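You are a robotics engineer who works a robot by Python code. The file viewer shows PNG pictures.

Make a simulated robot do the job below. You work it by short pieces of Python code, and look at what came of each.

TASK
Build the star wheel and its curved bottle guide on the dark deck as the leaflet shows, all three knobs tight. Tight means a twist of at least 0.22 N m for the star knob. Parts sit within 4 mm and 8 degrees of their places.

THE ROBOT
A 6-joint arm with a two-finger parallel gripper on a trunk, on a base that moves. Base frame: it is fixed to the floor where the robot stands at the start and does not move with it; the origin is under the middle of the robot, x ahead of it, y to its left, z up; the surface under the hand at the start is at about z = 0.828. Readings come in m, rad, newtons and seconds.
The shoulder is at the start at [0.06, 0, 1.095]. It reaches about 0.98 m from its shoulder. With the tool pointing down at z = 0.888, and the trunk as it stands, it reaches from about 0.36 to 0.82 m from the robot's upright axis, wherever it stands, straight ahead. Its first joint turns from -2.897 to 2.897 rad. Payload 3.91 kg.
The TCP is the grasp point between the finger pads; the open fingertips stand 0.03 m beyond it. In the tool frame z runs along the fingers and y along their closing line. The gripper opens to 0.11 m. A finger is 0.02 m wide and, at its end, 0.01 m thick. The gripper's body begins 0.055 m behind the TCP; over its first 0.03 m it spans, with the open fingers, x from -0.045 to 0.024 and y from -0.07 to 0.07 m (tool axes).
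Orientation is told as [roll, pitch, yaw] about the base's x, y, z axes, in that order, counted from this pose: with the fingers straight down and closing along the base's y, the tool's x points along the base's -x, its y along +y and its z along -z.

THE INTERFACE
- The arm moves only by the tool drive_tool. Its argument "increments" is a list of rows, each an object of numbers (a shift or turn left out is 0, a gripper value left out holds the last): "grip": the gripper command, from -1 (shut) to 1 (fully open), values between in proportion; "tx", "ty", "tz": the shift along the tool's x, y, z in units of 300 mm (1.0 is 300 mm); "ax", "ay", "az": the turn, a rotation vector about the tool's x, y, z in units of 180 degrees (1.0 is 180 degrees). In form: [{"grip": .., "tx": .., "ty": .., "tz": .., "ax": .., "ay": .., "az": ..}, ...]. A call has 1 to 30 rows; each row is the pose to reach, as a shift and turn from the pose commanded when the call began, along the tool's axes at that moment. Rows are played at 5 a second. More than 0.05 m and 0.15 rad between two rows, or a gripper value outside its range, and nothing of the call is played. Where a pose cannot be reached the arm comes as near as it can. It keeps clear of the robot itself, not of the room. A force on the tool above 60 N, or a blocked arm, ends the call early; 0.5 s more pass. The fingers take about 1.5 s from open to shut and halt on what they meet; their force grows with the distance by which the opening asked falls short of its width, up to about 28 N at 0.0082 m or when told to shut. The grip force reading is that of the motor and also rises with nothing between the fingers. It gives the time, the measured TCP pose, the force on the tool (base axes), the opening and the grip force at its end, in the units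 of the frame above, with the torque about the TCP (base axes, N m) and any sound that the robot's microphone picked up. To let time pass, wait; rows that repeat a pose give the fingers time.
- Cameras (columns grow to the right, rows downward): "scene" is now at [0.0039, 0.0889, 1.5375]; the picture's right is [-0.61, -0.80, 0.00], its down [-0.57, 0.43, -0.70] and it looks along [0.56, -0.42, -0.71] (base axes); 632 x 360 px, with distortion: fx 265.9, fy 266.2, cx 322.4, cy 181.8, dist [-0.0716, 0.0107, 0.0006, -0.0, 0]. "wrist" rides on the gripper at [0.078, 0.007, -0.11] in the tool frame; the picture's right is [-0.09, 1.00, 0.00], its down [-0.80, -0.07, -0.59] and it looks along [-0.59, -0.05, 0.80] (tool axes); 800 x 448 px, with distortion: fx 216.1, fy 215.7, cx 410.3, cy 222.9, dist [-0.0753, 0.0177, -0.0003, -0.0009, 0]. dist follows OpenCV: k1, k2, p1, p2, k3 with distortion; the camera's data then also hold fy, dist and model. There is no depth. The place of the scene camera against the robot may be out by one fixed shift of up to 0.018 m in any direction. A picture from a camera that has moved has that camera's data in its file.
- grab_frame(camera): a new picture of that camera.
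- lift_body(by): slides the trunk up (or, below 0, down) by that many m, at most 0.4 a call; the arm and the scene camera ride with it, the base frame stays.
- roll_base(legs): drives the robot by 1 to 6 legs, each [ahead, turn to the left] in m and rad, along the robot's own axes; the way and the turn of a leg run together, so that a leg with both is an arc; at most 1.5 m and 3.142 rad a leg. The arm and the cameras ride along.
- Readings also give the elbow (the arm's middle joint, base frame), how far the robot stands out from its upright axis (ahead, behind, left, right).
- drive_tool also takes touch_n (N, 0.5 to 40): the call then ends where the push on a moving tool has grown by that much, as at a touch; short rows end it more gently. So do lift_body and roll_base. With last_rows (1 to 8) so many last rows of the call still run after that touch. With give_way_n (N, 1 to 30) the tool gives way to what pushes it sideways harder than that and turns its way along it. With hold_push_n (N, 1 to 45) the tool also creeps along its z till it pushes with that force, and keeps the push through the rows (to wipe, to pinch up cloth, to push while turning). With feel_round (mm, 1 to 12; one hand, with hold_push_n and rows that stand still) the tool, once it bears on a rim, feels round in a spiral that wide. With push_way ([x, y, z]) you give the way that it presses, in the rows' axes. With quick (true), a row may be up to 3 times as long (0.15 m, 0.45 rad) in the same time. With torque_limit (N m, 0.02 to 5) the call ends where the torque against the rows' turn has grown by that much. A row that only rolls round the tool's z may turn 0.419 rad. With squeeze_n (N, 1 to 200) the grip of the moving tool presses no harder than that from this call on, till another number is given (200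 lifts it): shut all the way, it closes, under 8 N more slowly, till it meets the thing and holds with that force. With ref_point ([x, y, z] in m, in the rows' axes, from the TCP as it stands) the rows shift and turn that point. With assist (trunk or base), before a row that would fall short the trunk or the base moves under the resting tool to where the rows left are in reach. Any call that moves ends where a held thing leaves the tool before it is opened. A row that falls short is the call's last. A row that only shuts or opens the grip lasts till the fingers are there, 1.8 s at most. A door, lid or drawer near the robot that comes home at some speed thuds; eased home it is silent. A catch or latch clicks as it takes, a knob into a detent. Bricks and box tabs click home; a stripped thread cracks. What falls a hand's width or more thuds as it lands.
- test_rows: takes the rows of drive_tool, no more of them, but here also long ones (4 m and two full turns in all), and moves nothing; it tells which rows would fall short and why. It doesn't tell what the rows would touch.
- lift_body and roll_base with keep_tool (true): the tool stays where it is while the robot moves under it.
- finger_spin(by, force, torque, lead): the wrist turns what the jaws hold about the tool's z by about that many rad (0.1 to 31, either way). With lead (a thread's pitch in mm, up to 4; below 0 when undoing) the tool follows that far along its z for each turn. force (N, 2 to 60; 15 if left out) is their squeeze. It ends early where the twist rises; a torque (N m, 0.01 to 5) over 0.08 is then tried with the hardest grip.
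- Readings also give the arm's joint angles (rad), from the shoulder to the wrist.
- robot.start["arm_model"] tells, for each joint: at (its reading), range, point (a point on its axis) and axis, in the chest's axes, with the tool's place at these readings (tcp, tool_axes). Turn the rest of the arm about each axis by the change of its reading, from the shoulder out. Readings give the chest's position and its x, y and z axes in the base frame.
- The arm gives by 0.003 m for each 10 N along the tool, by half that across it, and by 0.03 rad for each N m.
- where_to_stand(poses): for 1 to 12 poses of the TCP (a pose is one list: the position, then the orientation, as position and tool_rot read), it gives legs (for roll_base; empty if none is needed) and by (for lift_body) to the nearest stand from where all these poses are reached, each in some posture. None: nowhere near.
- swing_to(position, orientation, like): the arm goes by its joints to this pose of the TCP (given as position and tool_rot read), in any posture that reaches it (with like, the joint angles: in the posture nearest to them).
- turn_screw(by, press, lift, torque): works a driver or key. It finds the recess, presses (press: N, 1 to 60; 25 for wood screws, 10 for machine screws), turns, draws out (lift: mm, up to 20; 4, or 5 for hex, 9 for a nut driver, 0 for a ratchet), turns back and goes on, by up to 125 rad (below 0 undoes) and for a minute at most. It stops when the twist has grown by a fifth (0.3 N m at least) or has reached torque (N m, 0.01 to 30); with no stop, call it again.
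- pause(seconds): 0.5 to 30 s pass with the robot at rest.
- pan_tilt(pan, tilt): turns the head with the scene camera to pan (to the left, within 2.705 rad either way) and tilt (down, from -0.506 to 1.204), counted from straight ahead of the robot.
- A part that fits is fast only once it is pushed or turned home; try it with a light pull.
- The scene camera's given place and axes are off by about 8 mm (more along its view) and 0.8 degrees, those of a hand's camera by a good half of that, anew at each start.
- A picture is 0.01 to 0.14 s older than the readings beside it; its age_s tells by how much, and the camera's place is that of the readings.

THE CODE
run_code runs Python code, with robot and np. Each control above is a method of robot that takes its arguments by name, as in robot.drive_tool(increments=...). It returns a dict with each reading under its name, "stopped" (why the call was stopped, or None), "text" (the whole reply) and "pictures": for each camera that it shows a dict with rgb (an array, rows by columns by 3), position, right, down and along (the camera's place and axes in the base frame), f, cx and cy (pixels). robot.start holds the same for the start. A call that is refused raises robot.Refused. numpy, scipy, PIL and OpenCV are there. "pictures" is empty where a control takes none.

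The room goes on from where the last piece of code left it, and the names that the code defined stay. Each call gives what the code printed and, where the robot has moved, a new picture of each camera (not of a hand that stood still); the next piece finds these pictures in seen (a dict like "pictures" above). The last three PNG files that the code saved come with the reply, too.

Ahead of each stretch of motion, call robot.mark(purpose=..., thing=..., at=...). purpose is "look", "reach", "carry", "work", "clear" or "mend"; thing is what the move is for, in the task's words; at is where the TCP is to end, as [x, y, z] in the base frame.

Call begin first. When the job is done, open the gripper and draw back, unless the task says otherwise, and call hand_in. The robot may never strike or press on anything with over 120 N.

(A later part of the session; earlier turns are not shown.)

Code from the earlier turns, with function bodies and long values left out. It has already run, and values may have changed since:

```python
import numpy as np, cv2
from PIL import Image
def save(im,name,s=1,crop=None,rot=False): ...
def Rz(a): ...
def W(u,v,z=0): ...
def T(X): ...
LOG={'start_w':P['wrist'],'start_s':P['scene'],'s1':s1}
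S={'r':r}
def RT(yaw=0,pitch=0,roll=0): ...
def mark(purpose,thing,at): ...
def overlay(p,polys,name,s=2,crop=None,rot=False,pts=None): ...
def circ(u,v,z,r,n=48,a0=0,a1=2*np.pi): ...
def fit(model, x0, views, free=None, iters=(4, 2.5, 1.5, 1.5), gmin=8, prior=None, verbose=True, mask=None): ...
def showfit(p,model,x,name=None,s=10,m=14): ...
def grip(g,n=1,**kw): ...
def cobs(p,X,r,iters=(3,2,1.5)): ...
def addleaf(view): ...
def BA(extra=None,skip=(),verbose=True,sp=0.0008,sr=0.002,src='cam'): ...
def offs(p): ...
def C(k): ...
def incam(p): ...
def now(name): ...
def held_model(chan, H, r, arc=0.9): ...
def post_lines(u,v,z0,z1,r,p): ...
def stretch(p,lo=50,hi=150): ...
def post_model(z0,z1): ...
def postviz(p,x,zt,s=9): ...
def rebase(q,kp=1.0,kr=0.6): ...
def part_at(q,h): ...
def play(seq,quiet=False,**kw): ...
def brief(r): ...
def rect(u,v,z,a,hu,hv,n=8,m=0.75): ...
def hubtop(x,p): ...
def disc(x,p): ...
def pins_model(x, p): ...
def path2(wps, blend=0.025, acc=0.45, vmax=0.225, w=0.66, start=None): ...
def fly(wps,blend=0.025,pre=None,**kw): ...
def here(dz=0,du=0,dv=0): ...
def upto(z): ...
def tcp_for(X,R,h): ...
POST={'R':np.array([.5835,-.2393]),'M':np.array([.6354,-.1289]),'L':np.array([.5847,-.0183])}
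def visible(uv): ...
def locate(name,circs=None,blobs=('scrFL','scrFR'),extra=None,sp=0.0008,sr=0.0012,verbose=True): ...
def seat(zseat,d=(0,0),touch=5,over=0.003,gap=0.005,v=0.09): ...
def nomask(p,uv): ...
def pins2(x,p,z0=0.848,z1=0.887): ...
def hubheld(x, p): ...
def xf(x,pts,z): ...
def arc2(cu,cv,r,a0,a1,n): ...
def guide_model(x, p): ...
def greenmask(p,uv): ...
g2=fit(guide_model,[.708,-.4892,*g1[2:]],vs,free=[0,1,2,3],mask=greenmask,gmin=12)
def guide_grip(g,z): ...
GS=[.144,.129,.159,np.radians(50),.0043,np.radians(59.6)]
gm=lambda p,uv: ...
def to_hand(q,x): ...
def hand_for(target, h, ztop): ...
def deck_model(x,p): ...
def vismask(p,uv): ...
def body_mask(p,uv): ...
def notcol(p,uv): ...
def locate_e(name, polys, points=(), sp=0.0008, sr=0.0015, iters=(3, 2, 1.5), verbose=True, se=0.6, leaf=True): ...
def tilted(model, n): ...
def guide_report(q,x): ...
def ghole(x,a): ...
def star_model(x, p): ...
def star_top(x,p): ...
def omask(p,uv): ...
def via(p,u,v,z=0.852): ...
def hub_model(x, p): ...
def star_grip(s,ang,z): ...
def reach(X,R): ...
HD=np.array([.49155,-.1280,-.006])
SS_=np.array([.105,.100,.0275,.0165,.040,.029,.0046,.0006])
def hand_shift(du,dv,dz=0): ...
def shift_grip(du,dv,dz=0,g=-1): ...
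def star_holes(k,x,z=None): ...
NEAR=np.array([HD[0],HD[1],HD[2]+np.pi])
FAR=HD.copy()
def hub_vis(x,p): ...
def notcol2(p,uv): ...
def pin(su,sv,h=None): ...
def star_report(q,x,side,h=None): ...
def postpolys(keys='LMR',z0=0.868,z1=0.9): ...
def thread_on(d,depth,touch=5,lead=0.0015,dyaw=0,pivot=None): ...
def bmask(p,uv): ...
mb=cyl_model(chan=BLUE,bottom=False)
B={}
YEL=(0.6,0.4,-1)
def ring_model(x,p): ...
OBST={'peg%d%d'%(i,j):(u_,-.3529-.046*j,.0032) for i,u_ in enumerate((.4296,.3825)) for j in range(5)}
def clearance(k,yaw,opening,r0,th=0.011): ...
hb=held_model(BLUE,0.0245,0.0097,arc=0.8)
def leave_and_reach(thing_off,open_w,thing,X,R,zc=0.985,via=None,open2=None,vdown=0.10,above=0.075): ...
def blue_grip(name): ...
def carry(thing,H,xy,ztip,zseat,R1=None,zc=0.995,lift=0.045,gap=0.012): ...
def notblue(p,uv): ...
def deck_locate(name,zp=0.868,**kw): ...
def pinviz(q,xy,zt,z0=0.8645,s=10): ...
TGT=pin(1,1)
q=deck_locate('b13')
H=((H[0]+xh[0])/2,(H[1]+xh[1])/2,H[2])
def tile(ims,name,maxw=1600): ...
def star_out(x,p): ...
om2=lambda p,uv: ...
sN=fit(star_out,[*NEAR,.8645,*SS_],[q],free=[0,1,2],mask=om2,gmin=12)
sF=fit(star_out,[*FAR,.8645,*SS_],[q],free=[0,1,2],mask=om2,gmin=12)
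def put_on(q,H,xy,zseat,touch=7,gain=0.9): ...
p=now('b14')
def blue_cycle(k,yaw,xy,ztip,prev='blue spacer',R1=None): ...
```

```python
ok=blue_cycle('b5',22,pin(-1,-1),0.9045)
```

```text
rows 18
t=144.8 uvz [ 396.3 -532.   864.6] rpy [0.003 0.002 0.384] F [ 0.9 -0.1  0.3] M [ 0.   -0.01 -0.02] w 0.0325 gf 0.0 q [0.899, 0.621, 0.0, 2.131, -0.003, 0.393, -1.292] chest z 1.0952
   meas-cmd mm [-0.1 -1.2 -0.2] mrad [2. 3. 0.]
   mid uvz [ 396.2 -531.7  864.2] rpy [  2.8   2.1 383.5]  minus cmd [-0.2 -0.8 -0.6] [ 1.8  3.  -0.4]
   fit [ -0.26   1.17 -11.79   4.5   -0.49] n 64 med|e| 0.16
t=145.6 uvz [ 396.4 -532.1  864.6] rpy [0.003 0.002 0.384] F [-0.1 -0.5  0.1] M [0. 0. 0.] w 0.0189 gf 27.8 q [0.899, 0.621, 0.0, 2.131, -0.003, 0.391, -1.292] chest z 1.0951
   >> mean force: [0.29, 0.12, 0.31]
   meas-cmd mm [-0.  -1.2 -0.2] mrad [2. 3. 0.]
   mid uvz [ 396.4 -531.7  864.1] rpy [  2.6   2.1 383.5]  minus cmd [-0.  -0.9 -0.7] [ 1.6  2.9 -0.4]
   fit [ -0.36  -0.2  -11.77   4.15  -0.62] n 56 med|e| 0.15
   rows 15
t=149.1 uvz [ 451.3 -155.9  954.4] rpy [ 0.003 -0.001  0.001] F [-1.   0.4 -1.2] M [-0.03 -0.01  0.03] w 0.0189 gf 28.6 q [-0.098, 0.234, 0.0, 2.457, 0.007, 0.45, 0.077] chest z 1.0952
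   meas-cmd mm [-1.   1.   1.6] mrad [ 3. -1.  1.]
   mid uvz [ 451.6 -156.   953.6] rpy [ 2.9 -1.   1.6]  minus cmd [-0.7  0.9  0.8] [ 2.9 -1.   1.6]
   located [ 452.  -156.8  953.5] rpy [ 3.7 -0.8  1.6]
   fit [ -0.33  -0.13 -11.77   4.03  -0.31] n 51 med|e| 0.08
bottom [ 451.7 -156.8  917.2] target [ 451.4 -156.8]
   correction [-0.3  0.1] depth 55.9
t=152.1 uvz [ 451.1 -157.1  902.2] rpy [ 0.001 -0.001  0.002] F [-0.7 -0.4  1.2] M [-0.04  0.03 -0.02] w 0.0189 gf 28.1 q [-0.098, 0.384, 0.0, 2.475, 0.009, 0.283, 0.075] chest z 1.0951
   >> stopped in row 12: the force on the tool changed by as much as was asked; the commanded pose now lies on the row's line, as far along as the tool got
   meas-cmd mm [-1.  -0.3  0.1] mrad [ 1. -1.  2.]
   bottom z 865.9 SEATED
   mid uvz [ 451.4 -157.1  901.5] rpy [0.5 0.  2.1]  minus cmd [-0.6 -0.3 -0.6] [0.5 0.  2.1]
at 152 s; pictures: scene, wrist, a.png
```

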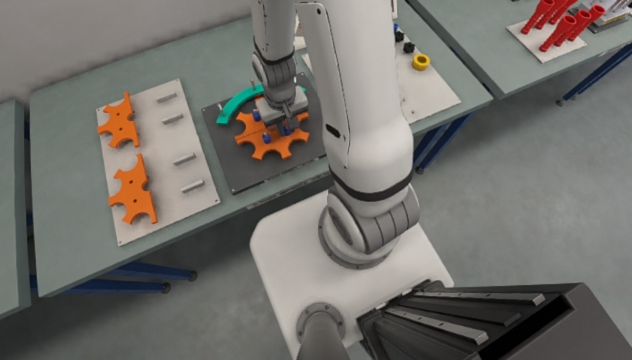

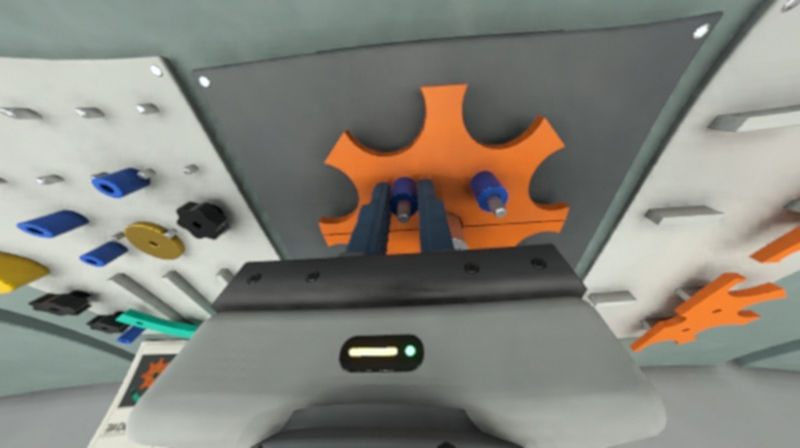

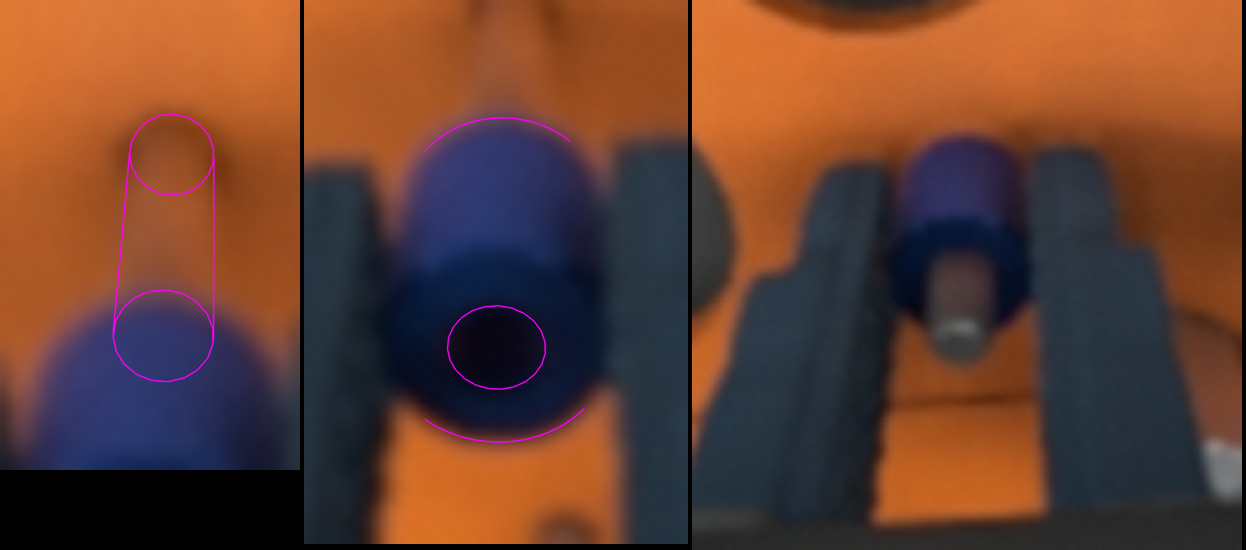

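```python
ok=blue_cycle('b2',-75,pin(1,-1),0.9045)
```

```text
rows 18
t=156.8 uvz [ 434.  -416.6  864.1] rpy [-0.     0.002 -1.304] F [-0.1 -0.4  1. ] M [-0.01  0.01 -0.01] w 0.0317 gf 0.0 q [0.637, 0.56, 0.0, 2.299, 0.007, 0.286, 0.646] chest z 1.0951
   meas-cmd mm [-0.2 -0.1 -0.7] mrad [1.9 0.5 5. ]
   mid uvz [ 434.4 -416.6  863.5] rpy [   -0.      2.8 -1304.3]  minus cmd [ 0.2 -0.1 -1.3] [2.7 0.8 4.7]
   fit [ -0.56  -0.13 -11.09   4.5   -0.31] n 48 med|e| 0.16
t=157.5 uvz [ 434.8 -416.3  864.7] rpy [-0.     0.002 -1.304] F [-0.1  0.2  0.2] M [0.02 0.01 0.01] w 0.0188 gf 27.4 q [0.637, 0.557, 0.0, 2.299, 0.007, 0.288, 0.648] chest z 1.0951
   >> mean force: [0.05, 0.06, -0.15]
   meas-cmd mm [ 0.6  0.2 -0.1] mrad [1.9 0.5 5. ]
   mid uvz [ 434.7 -416.6  864.5] rpy [-8.0000e-01  2.4000e+00 -1.3037e+03]  minus cmd [ 0.5 -0.1 -0.3] [2.1 1.4 5.3]
   fit [ -0.71  -0.29 -11.61   4.36  -0.34] n 51 med|e| 0.11
   rows 16
t=161.2 uvz [ 531.5 -156.5  951.6] rpy [ 0.006 -0.001  0.002] F [0.4 0.2 0.2] M [ 0.01 -0.03 -0.01] w 0.0188 gf 28.1 q [-0.08, 0.37, 0.0, 2.225, 0.009, 0.546, 0.058] chest z 1.0952
   meas-cmd mm [-1.2  0.7 -1. ] mrad [ 6. -1.  2.]
   mid uvz [ 531.4 -157.1  951.3] rpy [ 4.7 -0.8  2.2]  minus cmd [-1.3  0.1 -1.3] [ 4.7 -0.8  2.2]
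   located [ 532.2 -156.7  952.1] rpy [ 5.1 -0.1  2.8]
   fit [ -0.79  -0.18 -11.61   4.17  -0.02] n 47 med|e| 0.08
bottom [ 531.4 -156.8  916. ] target [ 531.4 -157.2]
   correction [-0.1 -0.4] depth 54.7
t=164.3 uvz [ 531.6 -158.   901.7] rpy [ 0.006 -0.001  0.002] F [-0.3  0.2  0.5] M [-0.01  0.02 -0.01] w 0.0188 gf 27.6 q [-0.079, 0.489, 0.0, 2.238, 0.01, 0.415, 0.054] chest z 1.0951
   >> stopped in row 12: the force on the tool changed by as much as was asked; the commanded pose now lies on the row's line, as far along as the tool got
   meas-cmd mm [-1.1 -0.3  0. ] mrad [ 6. -1.  2.]
   bottom z 865.6 SEATED
   mid uvz [ 532.1 -157.3  901.1] rpy [ 5.  -1.1  3.2]  minus cmd [-0.5  0.4 -0.6] [ 5.  -1.1  3.2]
at 164 s; pictures: scene, wrist, a.png
```

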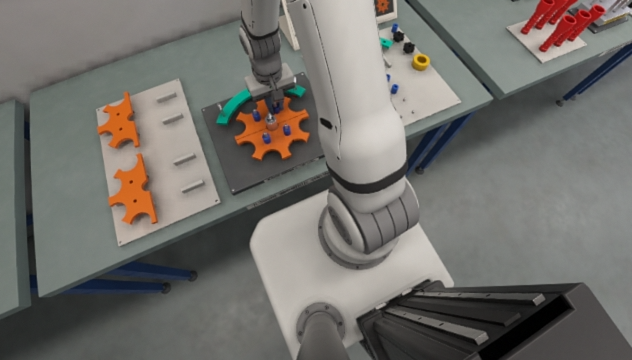

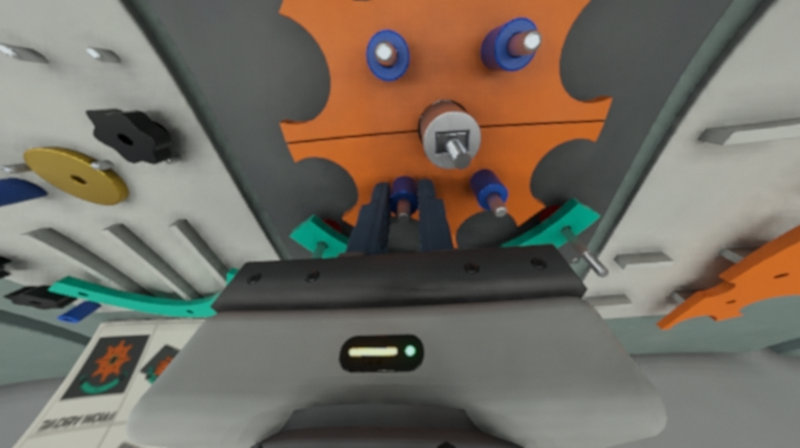

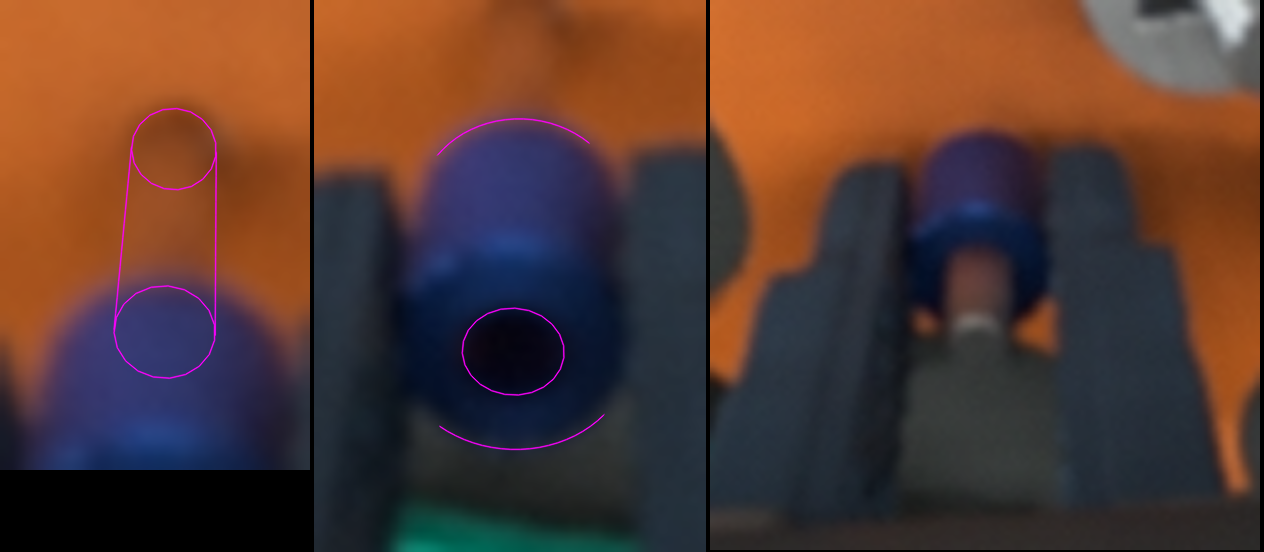

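```python
ok=blue_cycle('b4',0,POST['L'],0.917)
```

```text
rows 16
t=168.6 uvz [ 472.6 -524.9  864.2] rpy [ 0.008 -0.001  0.002] F [ 0.5 -0.2 -0.7] M [ 0.05 -0.01  0.04] w 0.0319 gf 0.0 q [0.77, 0.684, 0.0, 1.983, 0.007, 0.478, -0.792] chest z 1.0952
   meas-cmd mm [-0.2  0.5 -0.6] mrad [ 8. -1.  2.]
   mid uvz [ 471.8 -525.4  863.5] rpy [ 5.8 -0.4  2.9]  minus cmd [-1.   0.  -1.3] [ 5.8 -0.3  2.9]
   fit [  0.34   0.41 -11.11   4.5   -0.41] n 64 med|e| 0.12
t=169.4 uvz [ 472.2 -526.1  864.7] rpy [ 0.006 -0.001  0.002] F [-0.6 -0.4 -0.3] M [-0.01 -0.02 -0.01] w 0.018 gf 28.1 q [0.77, 0.682, 0.0, 1.983, 0.007, 0.48, -0.791] chest z 1.0951
   >> mean force: [0.12, 0.17, -0.22]
   meas-cmd mm [-0.6 -0.7 -0.1] mrad [ 6. -1.  2.]
   mid uvz [ 471.9 -526.3  864.3] rpy [ 4.4 -0.5  1.6]  minus cmd [-0.9 -0.9 -0.5] [ 4.4 -0.5  1.6]
   fit [ -0.    -0.33 -11.52   4.29  -0.57] n 53 med|e| 0.08
   rows 18
t=173.4 uvz [584.7 -16.8 965.8] rpy [0.002 0.002 0.002] F [ 0.1 -0.2 -0.8] M [ 0.03 -0.02  0.  ] w 0.0182 gf 28.2 q [-0.363, 0.487, 0.0, 1.962, 0.002, 0.695, 0.347] chest z 1.0951
   meas-cmd mm [-0.6  1.5  0.8] mrad [2. 2. 2.]
   mid uvz [584.2 -17.  964.6] rpy [0.8 2.7 1.9]  minus cmd [-1.1  1.3 -0.4] [0.8 2.7 1.9]
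   located [584.5 -17.7 965.4] rpy [2.6 1.7 1.6]
   fit [  0.29  -0.13 -11.52   4.25  -0.37] n 31 med|e| 0.10
bottom [584.5 -17.8 929.4] target [584.7 -18.3]
   correction [ 0.1 -0.4] depth 68.1
t=177.1 uvz [584.4 -16.5 901.9] rpy [0.002 0.002 0.002] F [-0.2 -0.5  1.7] M [-0.02  0.04 -0.01] w 0.0174 gf 27.7 q [-0.363, 0.607, 0.0, 1.979, 0.002, 0.557, 0.346] chest z 1.0951
   >> stopped in row 15: the force on the tool changed by as much as was asked; the commanded pose now lies on the row's line, as far along as the tool got
   meas-cmd mm [-1.   2.2  0.1] mrad [2. 2. 2.]
   bottom z 865.9 SEATED
   mid uvz [584.7 -17.1 901.5] rpy [0.8 2.1 2.1]  minus cmd [-0.8  1.6 -0.3] [0.8 2.1 2.1]
at 177 s; pictures: scene, wrist, a.png
```

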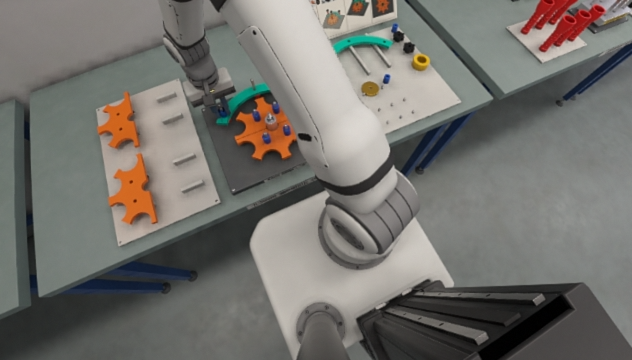

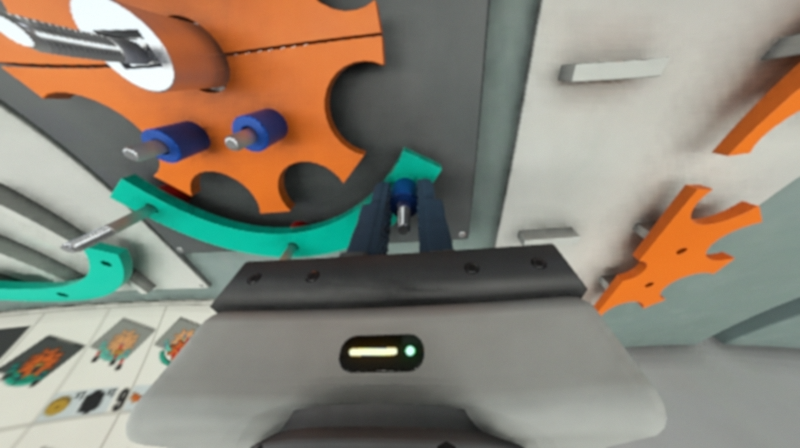

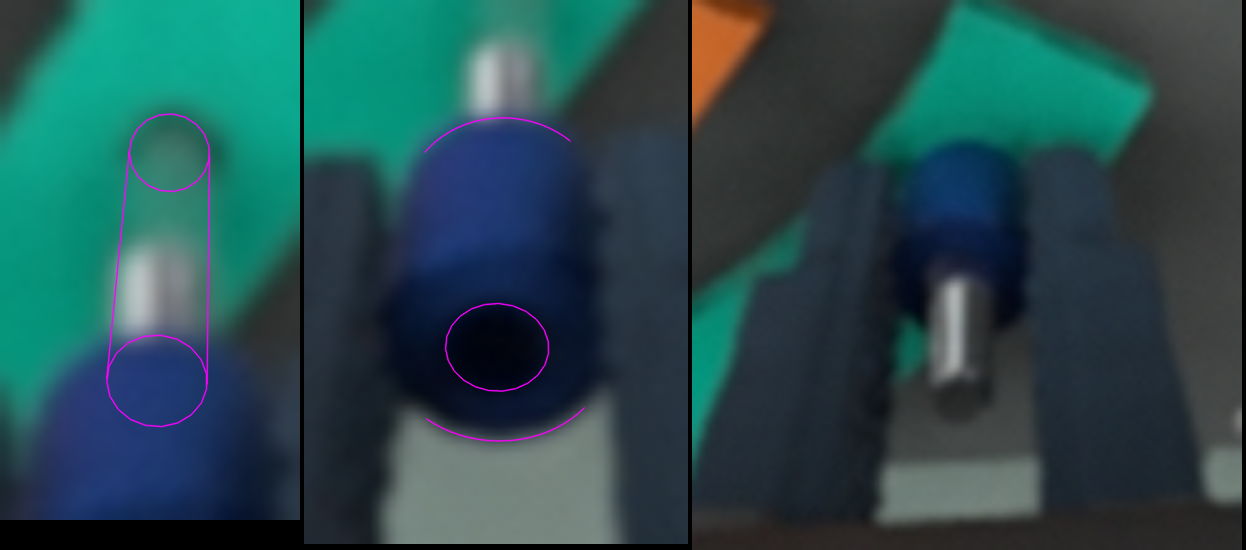

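```python
ok=blue_cycle('b3',-42,POST['M'],0.906)
```

```text
rows 19
t=181.8 uvz [ 518.1 -524.4  865.9] rpy [-0.     0.005 -0.727] F [-0.2 -0.9 -0.1] M [ 0.   -0.01 -0.03] w 0.0317 gf 0.0 q [0.702, 0.73, 0.0, 1.871, 0.002, 0.545, 0.01] chest z 1.0952
   meas-cmd mm [-0.2 -0.3  1.1] mrad [3.3 3.7 6. ]
   mid uvz [ 518.7 -523.6  865. ] rpy [ 4.000e-01  4.800e+00 -7.265e+02]  minus cmd [0.5 0.5 0.2] [3.5 3.3 6.5]
   fit [  0.07  -1.05 -12.6    4.5   -0.3 ] n 64 med|e| 0.11
t=182.6 uvz [ 519.3 -524.9  864.3] rpy [ 0.     0.004 -0.735] F [-0.   0.1 -0.3] M [-0.01  0.01  0.  ] w 0.0187 gf 28.2 q [0.703, 0.73, 0.0, 1.869, 0.002, 0.546, 0.017] chest z 1.0951
   >> mean force: [-0.19, 0.21, 0.11]
   meas-cmd mm [ 1.1 -0.8 -0.5] mrad [ 2.7  3.  -2. ]
   mid uvz [ 518.9 -524.3  863.4] rpy [-2.00e-01  3.50e+00 -7.35e+02]  minus cmd [ 0.7 -0.1 -1.4] [ 2.2  2.7 -2. ]
   fit [ -0.76  -0.24 -11.81   4.24  -0.52] n 64 med|e| 0.09
   rows 16
t=186.2 uvz [ 635.1 -128.6  957. ] rpy [ 0.002 -0.001 -0.001] F [ 0.4 -0.1  0.3] M [ 0.01  0.01 -0.02] w 0.0187 gf 27.9 q [-0.122, 0.55, 0.0, 1.885, 0.003, 0.707, 0.11] chest z 1.0951
   meas-cmd mm [-1.6  0.3  2.7] mrad [ 2. -1. -1.]
   mid uvz [ 635.2 -128.6  954.9] rpy [ 2.  -1.3 -2.1]  minus cmd [-1.5  0.4  0.6] [ 2.  -1.3 -2.1]
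   located [ 636.  -128.9  954. ] rpy [ 2.6 -1.5 -2.5]
   fit [ -0.7   -0.2  -11.81   4.29  -0.53] n 46 med|e| 0.19
bottom [ 635.3 -129.   917.7] target [ 635.4 -128.9]
   correction [0.1 0.1] depth 56.4
t=189.3 uvz [ 636.8 -128.1  902.5] rpy [ 0.002 -0.001 -0.001] F [-0.5  0.4  1.8] M [ 0.02  0.01 -0.01] w 0.0187 gf 27.9 q [-0.122, 0.648, 0.0, 1.895, 0.003, 0.599, 0.11] chest z 1.0951
   >> stopped in row 12: the force on the tool changed by as much as was asked; the commanded pose now lies on the row's line, as far along as the tool got
   meas-cmd mm [-0.   0.8 -0. ] mrad [ 2. -1. -1.]
   bottom z 866.2 SEATED
   mid uvz [ 636.8 -128.1  901.9] rpy [ 1.9 -0.4 -1.3]  minus cmd [-0.1  0.8 -0.7] [ 1.9 -0.4 -1.3]
at 189 s; pictures: scene, wrist, a.png
```

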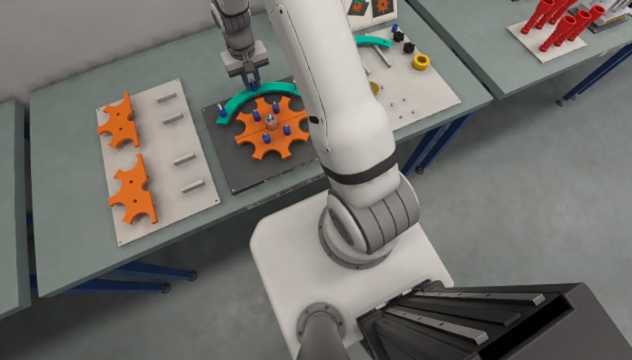

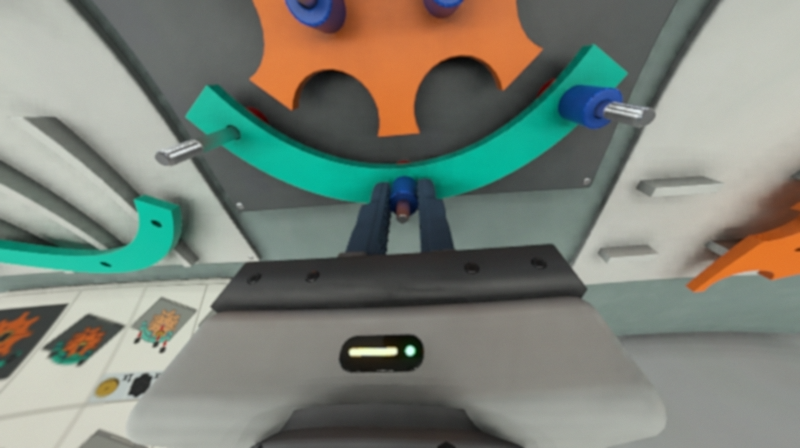

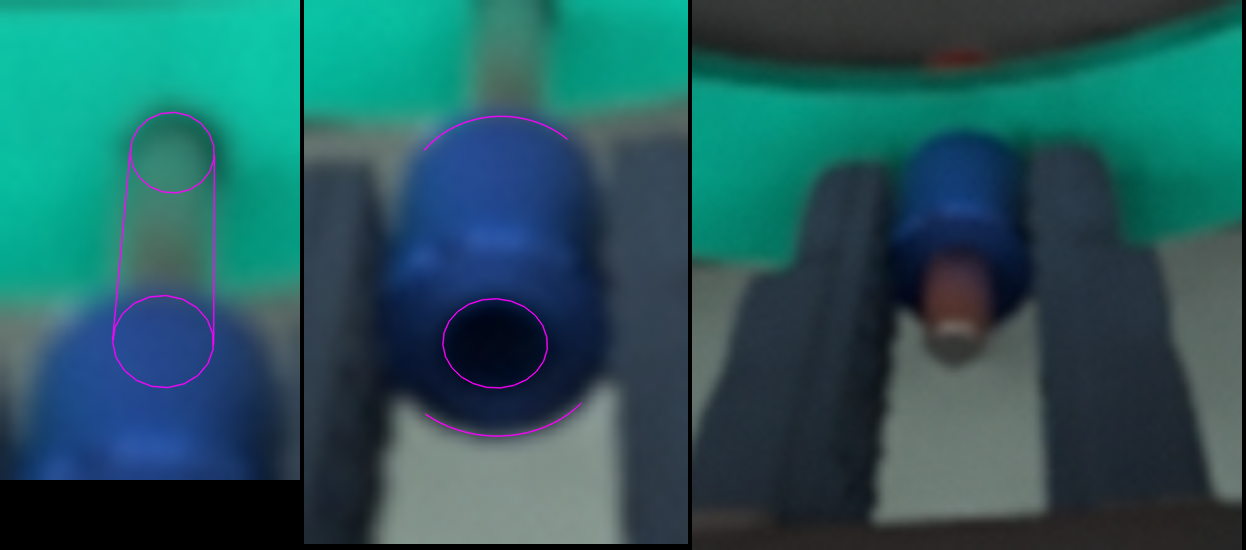

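```python
R7=RT(np.radians(-22))
r=leave_and_reach('blue spacer',0.032,'blue spacer',W(*B['b7'][:2],0.897),R7,above=0.04,open2=0.036)
p=now('b70')
x7=fit(mb,[*B['b7'][:2],.8524,.0097,.828,.0045],[p],free=[0,1,3,5],mask=bmask,iters=(6,4,2,1.5))
tile([showfit(p,mb,x7,s=6,m=60)],'a.png')
```

```text
rows 19
t=194.3 uvz [ 711.7 -678.7  895.7] rpy [ 0.001  0.004 -0.384] F [ 0.7 -0.3  0.3] M [ 0.01  0.   -0.02] w 0.0362 gf 0.0 q [0.691, 1.321, 0.0, 0.504, 0.0, 1.318, -0.319] chest z 1.0951
   meas-cmd mm [ 0.7  1.3 -1.3] mrad [ 2.4  3.3 -0. ]
   mid uvz [ 711.6 -679.3  895.3] rpy [ 3.000e-01  3.200e+00 -3.839e+02]  minus cmd [ 0.6  0.7 -1.7] [1.5 2.8 0.1]
   fit [ 712.06 -680.09  852.4     9.36  828.      4.19] n 40 med|e| 0.09
at 194 s; pictures: scene, wrist, a.png
```

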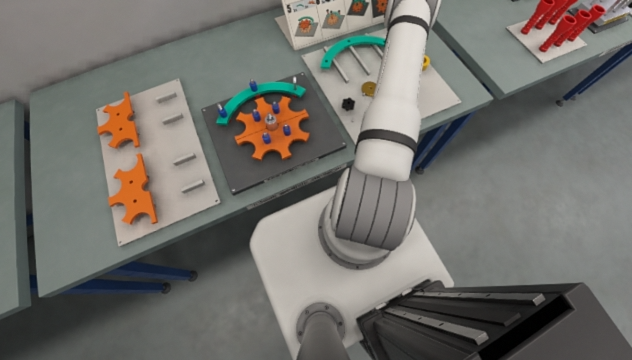

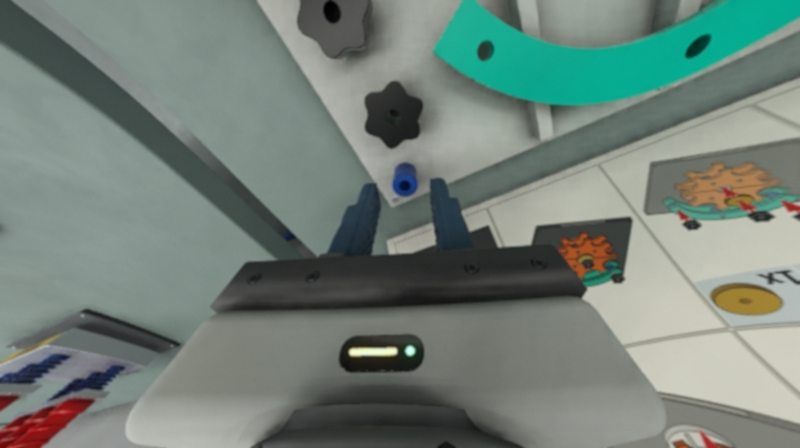

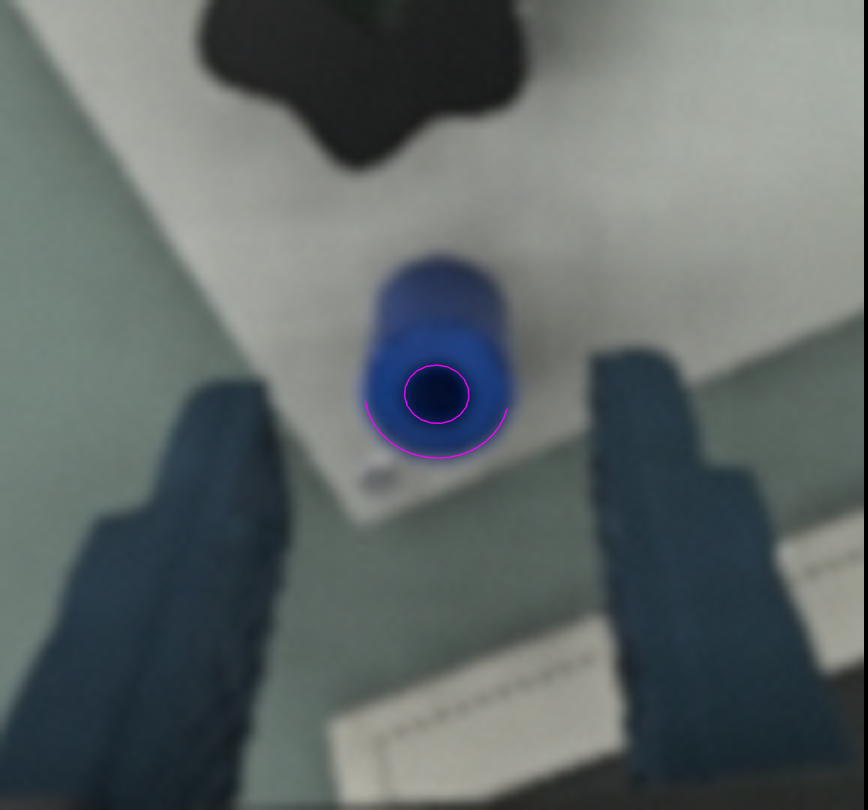

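```python
mark('reach','blue spacer',W(0.7115,-0.6807,0.8655))
r=fly([(W(0.7115,-0.6807,0.8658),R7,0.08)])
k='b7'; xy=POST['R']; ztip=0.917
xh=blue_grip(k); H=(xh[0],xh[1],xh[2]-0.0245); OBST.pop(k)
r=carry('blue spacer',H,xy,ztip,0.8648,lift=0.06)
p=now(k+'3'); q=deck_locate(k+'3')
x2=fit(hb,xh,[incam(p)],free=[0,1,3,4]); H=((H[0]+x2[0])/2,(H[1]+x2[1])/2,H[2])
X=part_at(q,H); print('bottom',np.round(X*1000,1),'target',np.round(np.array(xy)*1000,1))
ims=[pinviz(q,xy,ztip),showfit(incam(p),hb,x2,s=8)]
assert np.linalg.norm(X[:2]-xy)<0.003
ok=put_on(q,H,xy,0.8648)
p=now(k+'4'); tile(ims+[cv2.resize(p['rgb'][150:260,350:460],None,fx=5,fy=5,interpolation=cv2.INTER_CUBIC)],'a.png')
```

```text
rows 3
t=195.2 uvz [ 712.1 -679.6  864.2] rpy [ 0.001  0.006 -0.384] F [0.7 0.3 0.8] M [0. 0. 0.] w 0.0362 gf 0.0 q [0.691, 1.375, 0.0, 0.476, 0.0, 1.293, -0.319] chest z 1.0951
   meas-cmd mm [ 0.6  1.1 -1.6] mrad [ 3.2  5.2 -0. ]
   mid uvz [ 711.9 -679.5  864. ] rpy [   1.     3.7 -384.6]  minus cmd [ 0.4  1.2 -1.8] [ 2.3  3.1 -0.6]
   fit [ -0.5   -0.56 -11.57   4.5   -0.4 ] n 64 med|e| 0.15
t=196.2 uvz [ 712.1 -679.5  864. ] rpy [ 0.001  0.006 -0.384] F [ 0.  -0.9 -0.1] M [ 0.   -0.01  0.01] w 0.0176 gf 28.5 q [0.691, 1.377, 0.0, 0.473, 0.0, 1.295, -0.319] chest z 1.0951
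   >> mean force: [0.13, 0.14, -0.11]
   meas-cmd mm [ 0.6  1.2 -1.8] mrad [ 3.2  5.2 -0. ]
   mid uvz [ 711.9 -679.5  863.8] rpy [   1.     3.8 -384.6]  minus cmd [ 0.4  1.2 -2. ] [ 2.3  3.1 -0.6]
   fit [ -0.69  -0.34 -11.5    4.23  -0.55] n 55 med|e| 0.09
   rows 16
t=199.8 uvz [ 584.4 -238.5  963.7] rpy [ 0.002 -0.001  0.002] F [ 0.9 -0.5 -1. ] M [-0.02 -0.03  0.01] w 0.0176 gf 28.5 q [0.106, 0.44, 0.0, 2.049, 0.005, 0.651, -0.124] chest z 1.0951
   meas-cmd mm [-0.4  0.8 -1.3] mrad [ 2. -1.  2.]
   mid uvz [ 584.2 -237.8  963.8] rpy [ 2.1 -0.8  1.9]  minus cmd [-0.6  1.4 -1.2] [ 2.1 -0.8  1.9]
   located [ 585.4 -238.7  963.6] rpy [ 1.8 -0.2  0.8]
   fit [ -0.37  -0.42 -11.5    4.29  -0.12] n 33 med|e| 0.18
bottom [ 584.9 -239.1  927.6] target [ 583.5 -239.3]
   correction [-1.3 -0.2] depth 66.3
t=203.3 uvz [ 584.5 -238.   901.7] rpy [ 0.002 -0.002  0.002] F [4.  1.7 2.3] M [0.01 0.   0.01] w 0.0176 gf 27.8 q [0.106, 0.565, 0.0, 2.073, 0.007, 0.501, -0.127] chest z 1.0951
   >> stopped in row 14: the force on the tool changed by as much as was asked; the commanded pose now lies on the row's line, as far along as the tool got
   meas-cmd mm [1.  1.5 0.1] mrad [ 2. -2.  2.]
   bottom z 865.7 SEATED
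   mid uvz [ 584.  -238.7  901.4] rpy [ 2.2 -3.4  1.3]  minus cmd [ 0.5  0.7 -0.2] [ 2.2 -3.4  1.3]
at 203 s; pictures: scene, wrist, a.png
```

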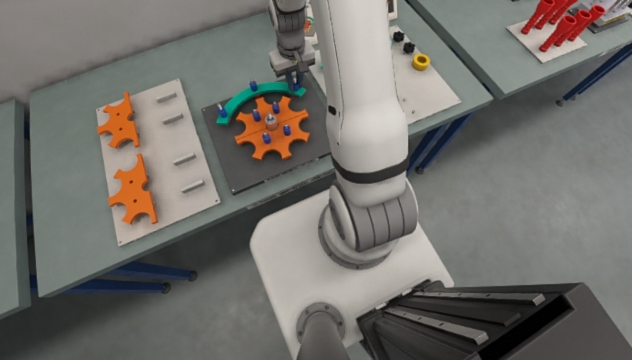

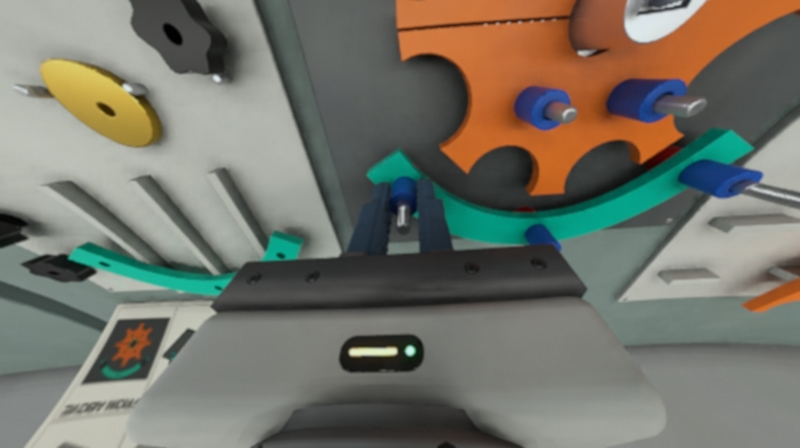

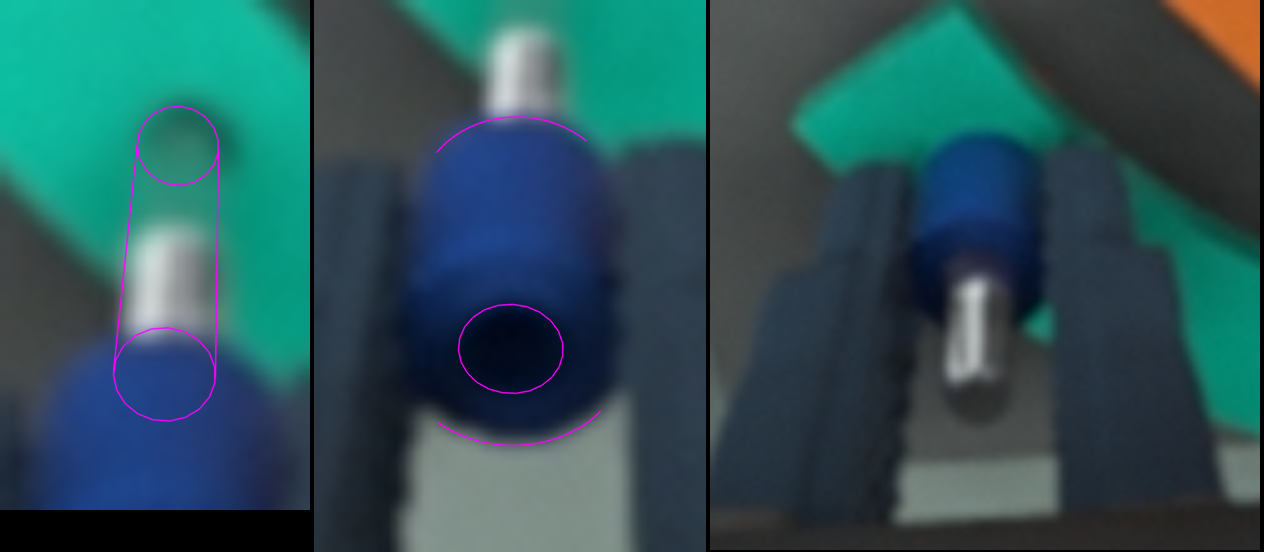

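```python
r=leave_and_reach('blue spacer',0.032,'yellow ring',W(0.5334,-0.6677,0.865),RT(-0.15),open2=0.070)
def ringheld(x,p):
    # u,v,ztop,ro,ri
    return [(circ(x[0],x[1],x[2],x[3],24,-0.9,0.9),YEL),(circ(x[0],x[1],x[2]-0.0245,x[3],24,np.pi-0.9,np.pi+0.9),YEL),(circ(x[0],x[1],x[2],x[4],40),None)]
p=now('y1'); zt=0.8525-p['tcp'][0][2]
x=fit(ringheld,[0,0,zt,0.027,0.016],[incam(p)],free=[0,1,3,4],iters=(5,3,2,1.5))
assert abs(x[0])<0.005 and abs(x[1])<0.005
r=shift_grip(x[0]*0.8,x[1]*0.8) if max(abs(x[0])-0.001,abs(x[1]))>0.0016 else grip(-1)
p=now('y2'); zt=(zt+0.8525-p['tcp'][0][2])/2
xh=fit(ringheld,[0,0,zt,*x[3:]],[incam(p)],free=[0,1,3,4],iters=(5,3,2,1.5))
assert r['finger_force']>20 and 0.048<r['width']<0.056
H=(xh[0],xh[1],zt-0.0245); OBST.pop('ring')
r=carry('yellow ring',H,HD[:2],0.897,0.865,lift=0.05,gap=0.014)
p=now('y3'); q=deck_locate('y3')
x2=fit(ringheld,xh,[incam(p)],free=[0,1,3,4]); H=((H[0]+x2[0])/2,(H[1]+x2[1])/2,H[2])
print('bottom',np.round(part_at(q,H)*1000,1),HD)
tile([showfit(incam(p),ringheld,x2,s=8,m=30)],'a.png')
```

```text
rows 17
t=208.3 uvz [ 532.6 -668.5  864.6] rpy [-0.     0.001 -0.144] F [ 0.3 -0.1 -0.1] M [ 0.04 -0.03  0.  ] w 0.0698 gf 0.0 q [0.86, 0.925, 0.0, 1.433, -0.002, 0.784, -0.726] chest z 1.0952
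   meas-cmd mm [-0.8 -0.8 -0.4] mrad [0.1 1.  6. ]
   mid uvz [ 533.2 -667.9  864.4] rpy [-1.000e-01 -6.000e-01 -1.438e+02]  minus cmd [-0.2 -0.2 -0.6] [-0.1 -0.5  6.2]
   fit [  0.28  -0.11 -11.87  26.26  15.84] n 88 med|e| 0.17
t=209.5 uvz [ 533.  -668.4  864.2] rpy [ 0.     0.003 -0.144] F [ 0.2 -0.3  0.1] M [-0.03  0.04 -0.02] w 0.0523 gf 28.0 q [0.86, 0.927, 0.0, 1.431, -0.002, 0.784, -0.726] chest z 1.0951
   >> mean force: [-0.26, 0.28, 0.12]
   meas-cmd mm [-0.4 -0.7 -0.8] mrad [0.4 3.  6. ]
   mid uvz [ 533.5 -667.8  863.9] rpy [  -0.     0.7 -143.8]  minus cmd [ 0.1 -0.1 -1.1] [0.1 0.7 6.2]
   fit [  0.27  -0.33 -11.66  26.32  15.91] n 88 med|e| 0.16
   rows 19
t=213.7 uvz [ 491.9 -127.5  946.4] rpy [-0.002  0.     0.006] F [ 0.2  0.6 -0.3] M [ 0.02 -0.03 -0.01] w 0.0523 gf 28.6 q [-0.169, 0.321, 0.0, 2.337, -0.003, 0.483, 0.154] chest z 1.0951
   meas-cmd mm [ 0.   0.4 -0.8] mrad [-2. -0.  6.]
   mid uvz [ 491.9 -127.2  946.3] rpy [-1.8  0.4  6.1]  minus cmd [-0.   0.7 -0.9] [-1.8  0.4  6.1]
   located [ 491.7 -128.2  946.7] rpy [ 0.5 -2.2  5.2]
   fit [  0.46  -0.3  -11.66  26.63  15.94] n 74 med|e| 0.12
bottom [ 492.1 -128.5  910.5] [ 0.49155 -0.128   -0.006  ]
at 214 s; pictures: scene, wrist, a.png
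```

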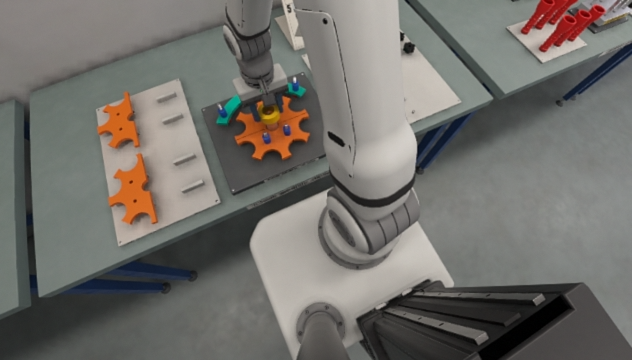

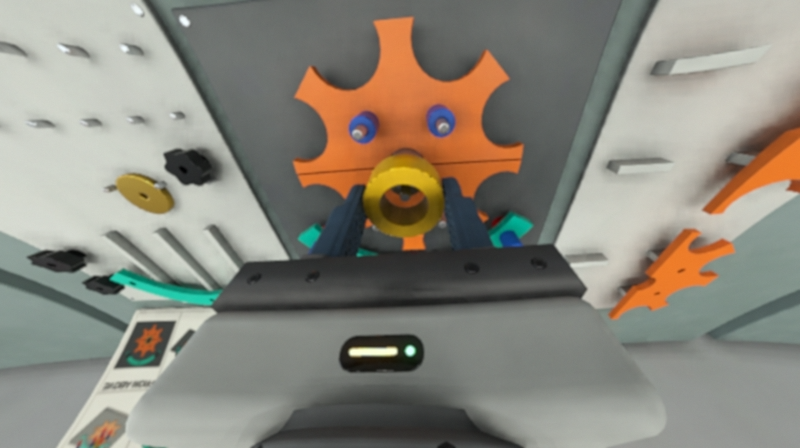

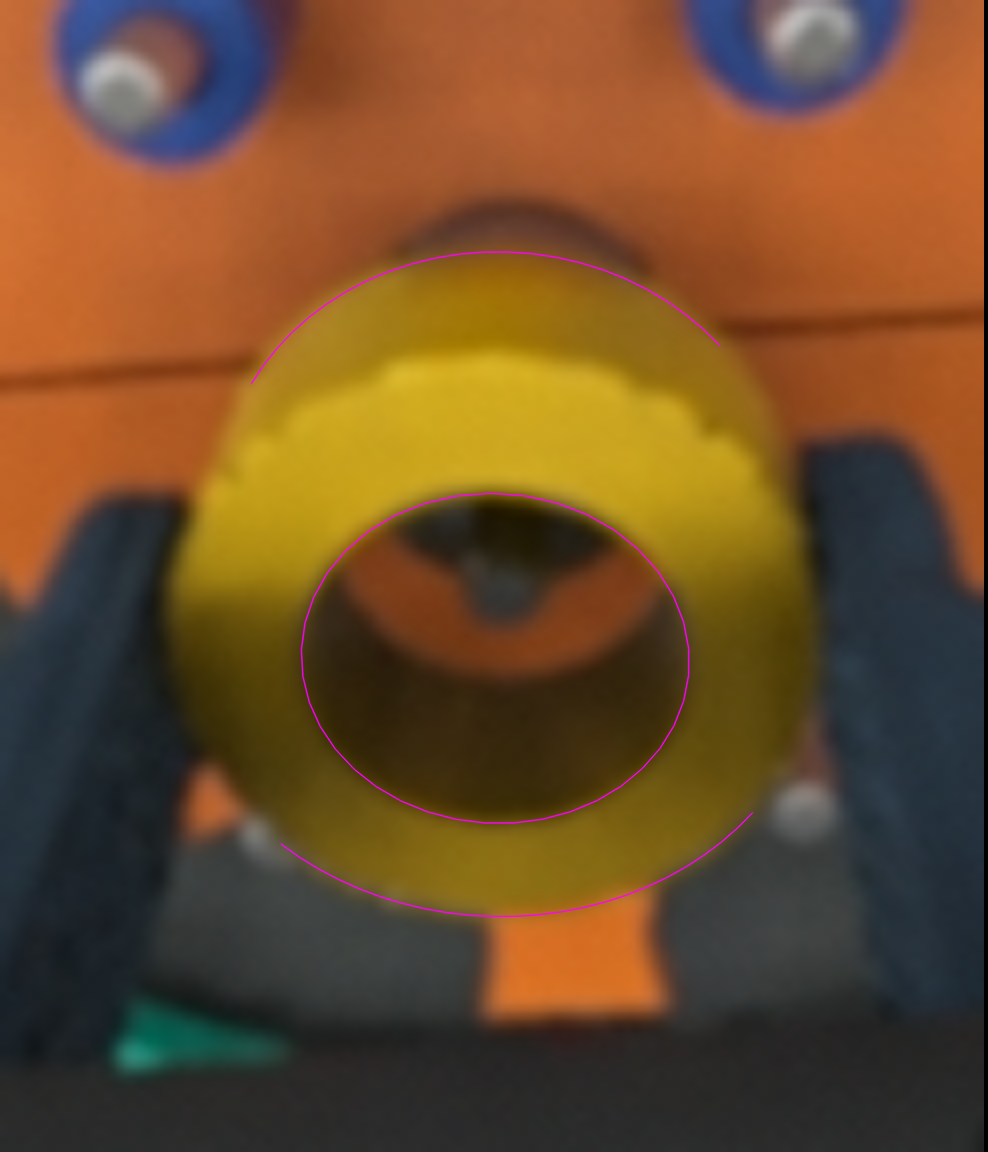

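```python
ok=put_on(q,H,HD[:2],0.865,gain=0.8)
p=now('y4'); save(p['rgb'],'a.png',5,(290,90,520,260))
```

```text
correction [-0.4  0.4] depth 49.0
t=216.7 uvz [ 489.7 -127.2  901.2] rpy [-0.002  0.     0.006] F [0.1 0.4 1.9] M [0.04 0.   0.02] w 0.0523 gf 27.8 q [-0.169, 0.438, 0.0, 2.353, -0.003, 0.351, 0.154] chest z 1.0951
   >> stopped in row 11: the force on the tool changed by as much as was asked; the commanded pose now lies on the row's line, as far along as the tool got
   meas-cmd mm [-1.7  0.4  0.1] mrad [-2. -0.  6.]
   bottom z 865.0 SEATED
   mid uvz [ 490.2 -127.4  900.6] rpy [-1.3  0.3  5.8]  minus cmd [-1.3  0.2 -0.5] [-1.3  0.3  5.8]
at 217 s; pictures: scene, wrist, a.png
```

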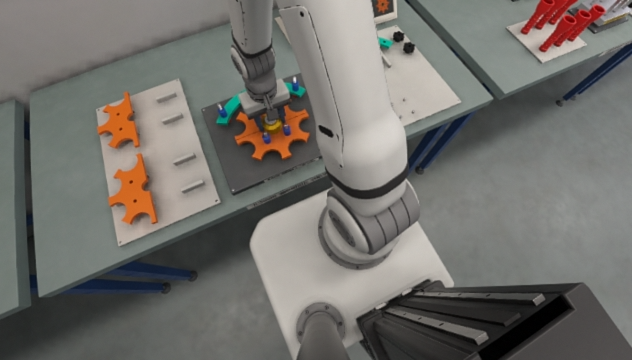

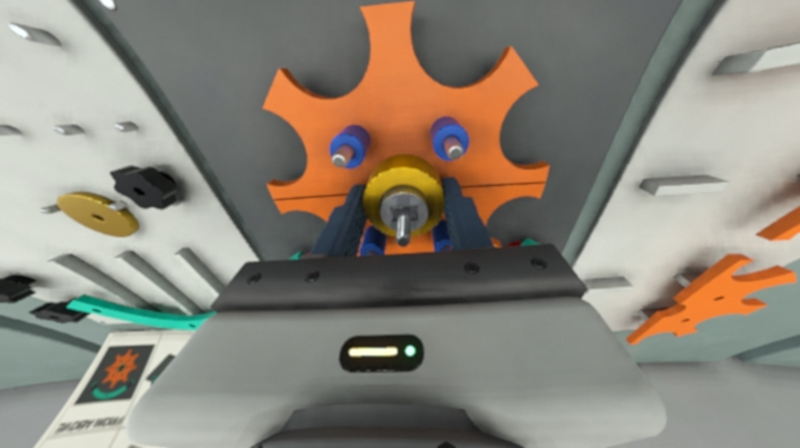

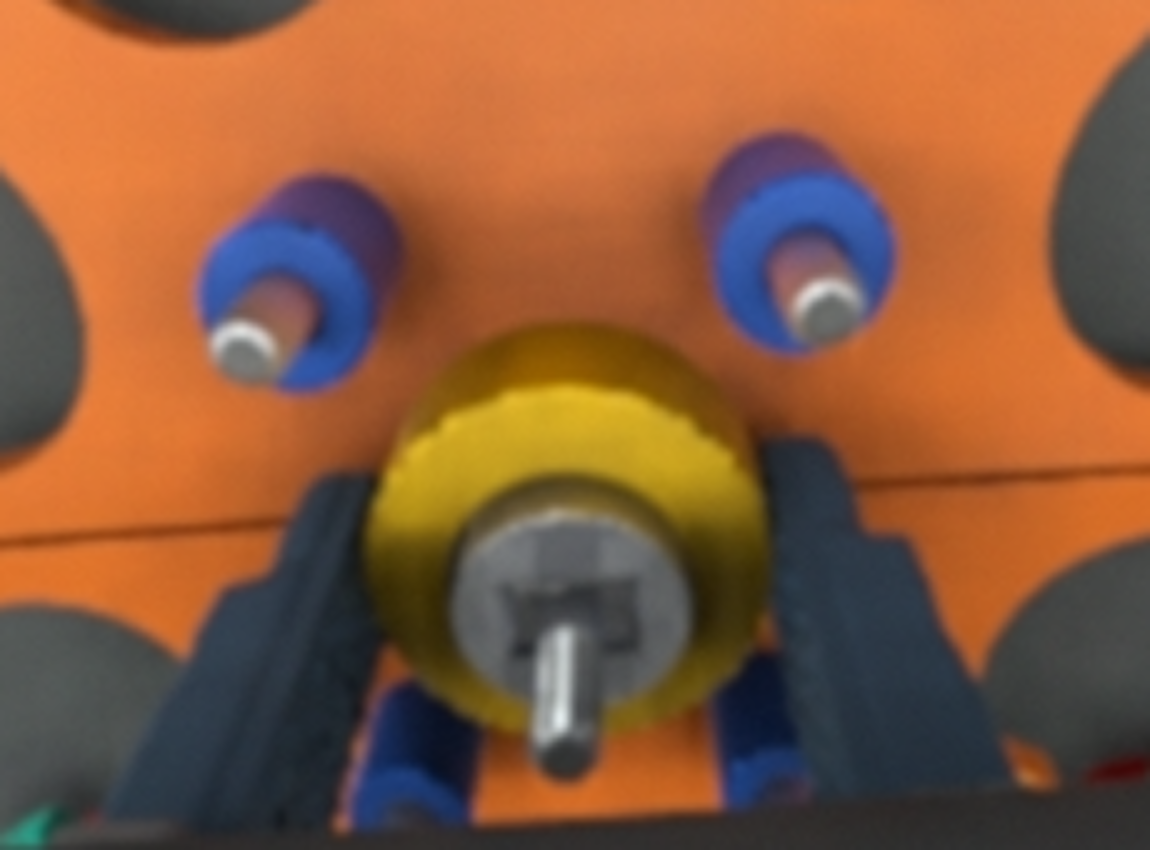

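```python
G,RG=guide_grip(g2,0.866); RG=Rz(-0.05)@RG
r=leave_and_reach('yellow ring',0.064,'curved bottle guide',G,RG,open2=0.044,above=0.07)
p=now('g2a')
def guide_in_hand(k,x):
    qq=incam(LOG[k]); out=[]
    for a,rr in((GS[3],.0047),(0,.0044)):
        t=T(ghole(x,a))
        out.append(fit(lambda x,p:[(circ(x[0],x[1],x[2],x[3],40)[::-1],(-0.6,1,0.4))],[t[0],t[1],x[3],rr],[qq],free=[0,1,3],iters=(5,3,2,1.5),verbose=False))
    d=out[0][:2]-out[1][:2]; yaw=(np.arctan2(d[1],d[0])-np.radians(115))%(2*np.pi)
    print('   holes',np.round(out[0]*1000,2),np.round(out[1]*1000,2),'chord %.2f (121.7)'%(np.linalg.norm(d)*1000),'yaw %.4f'%yaw)
    y=np.array(x,float); y[:2]=out[1][:2]; y[2]=yaw; return y
gh=fit(guide_model,[*to_hand(p,g2),*GS],[incam(p)],free=[0,1,2,3],mask=gm,gmin=12); print(np.round(to_hand(p,g2)*1000,1))
gh=guide_in_hand('g2a',gh)
q=incam(p); tile([overlay(q,[l for l,_ in guide_model(gh,q)],None,4,(230,0,560,260))],'a.png')
```

```text
rows 18
t=221.3 uvz [ 705.8 -460.2  864.1] rpy [ 0.     0.003 -1.43 ] F [-0.1  0.6 -0.5] M [ 0.03 -0.    0.02] w 0.0445 gf 0.1 q [0.435, 0.942, 0.0, 1.393, 0.003, 0.808, 0.983] chest z 1.0952
   meas-cmd mm [ 0.6  1.4 -1.9] mrad [3.  0.4 3.5]
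   mid uvz [ 705.5 -460.6  864.7] rpy [ 8.0000e-01  2.0000e+00 -1.4308e+03]  minus cmd [ 0.3  1.1 -1.3] [ 2.1 -0.5  2.8]
   fit [ 2.86500e+01 -7.60000e-01  1.42461e+03 -1.35900e+01  1.44000e+02
  1.29000e+02  1.59000e+02  8.72660e+02  4.50000e+00  1.04022e+03] n 112 med|e| 0.29
[  28.6   -1.8 1426.   -13.5]
   holes [-87.71 -35.5  -13.59   4.69] [ 28.68  -0.74 -13.59   4.3 ] chord 121.46 (121.7) yaw 1.4246
at 221 s; pictures: scene, wrist, a.png
```

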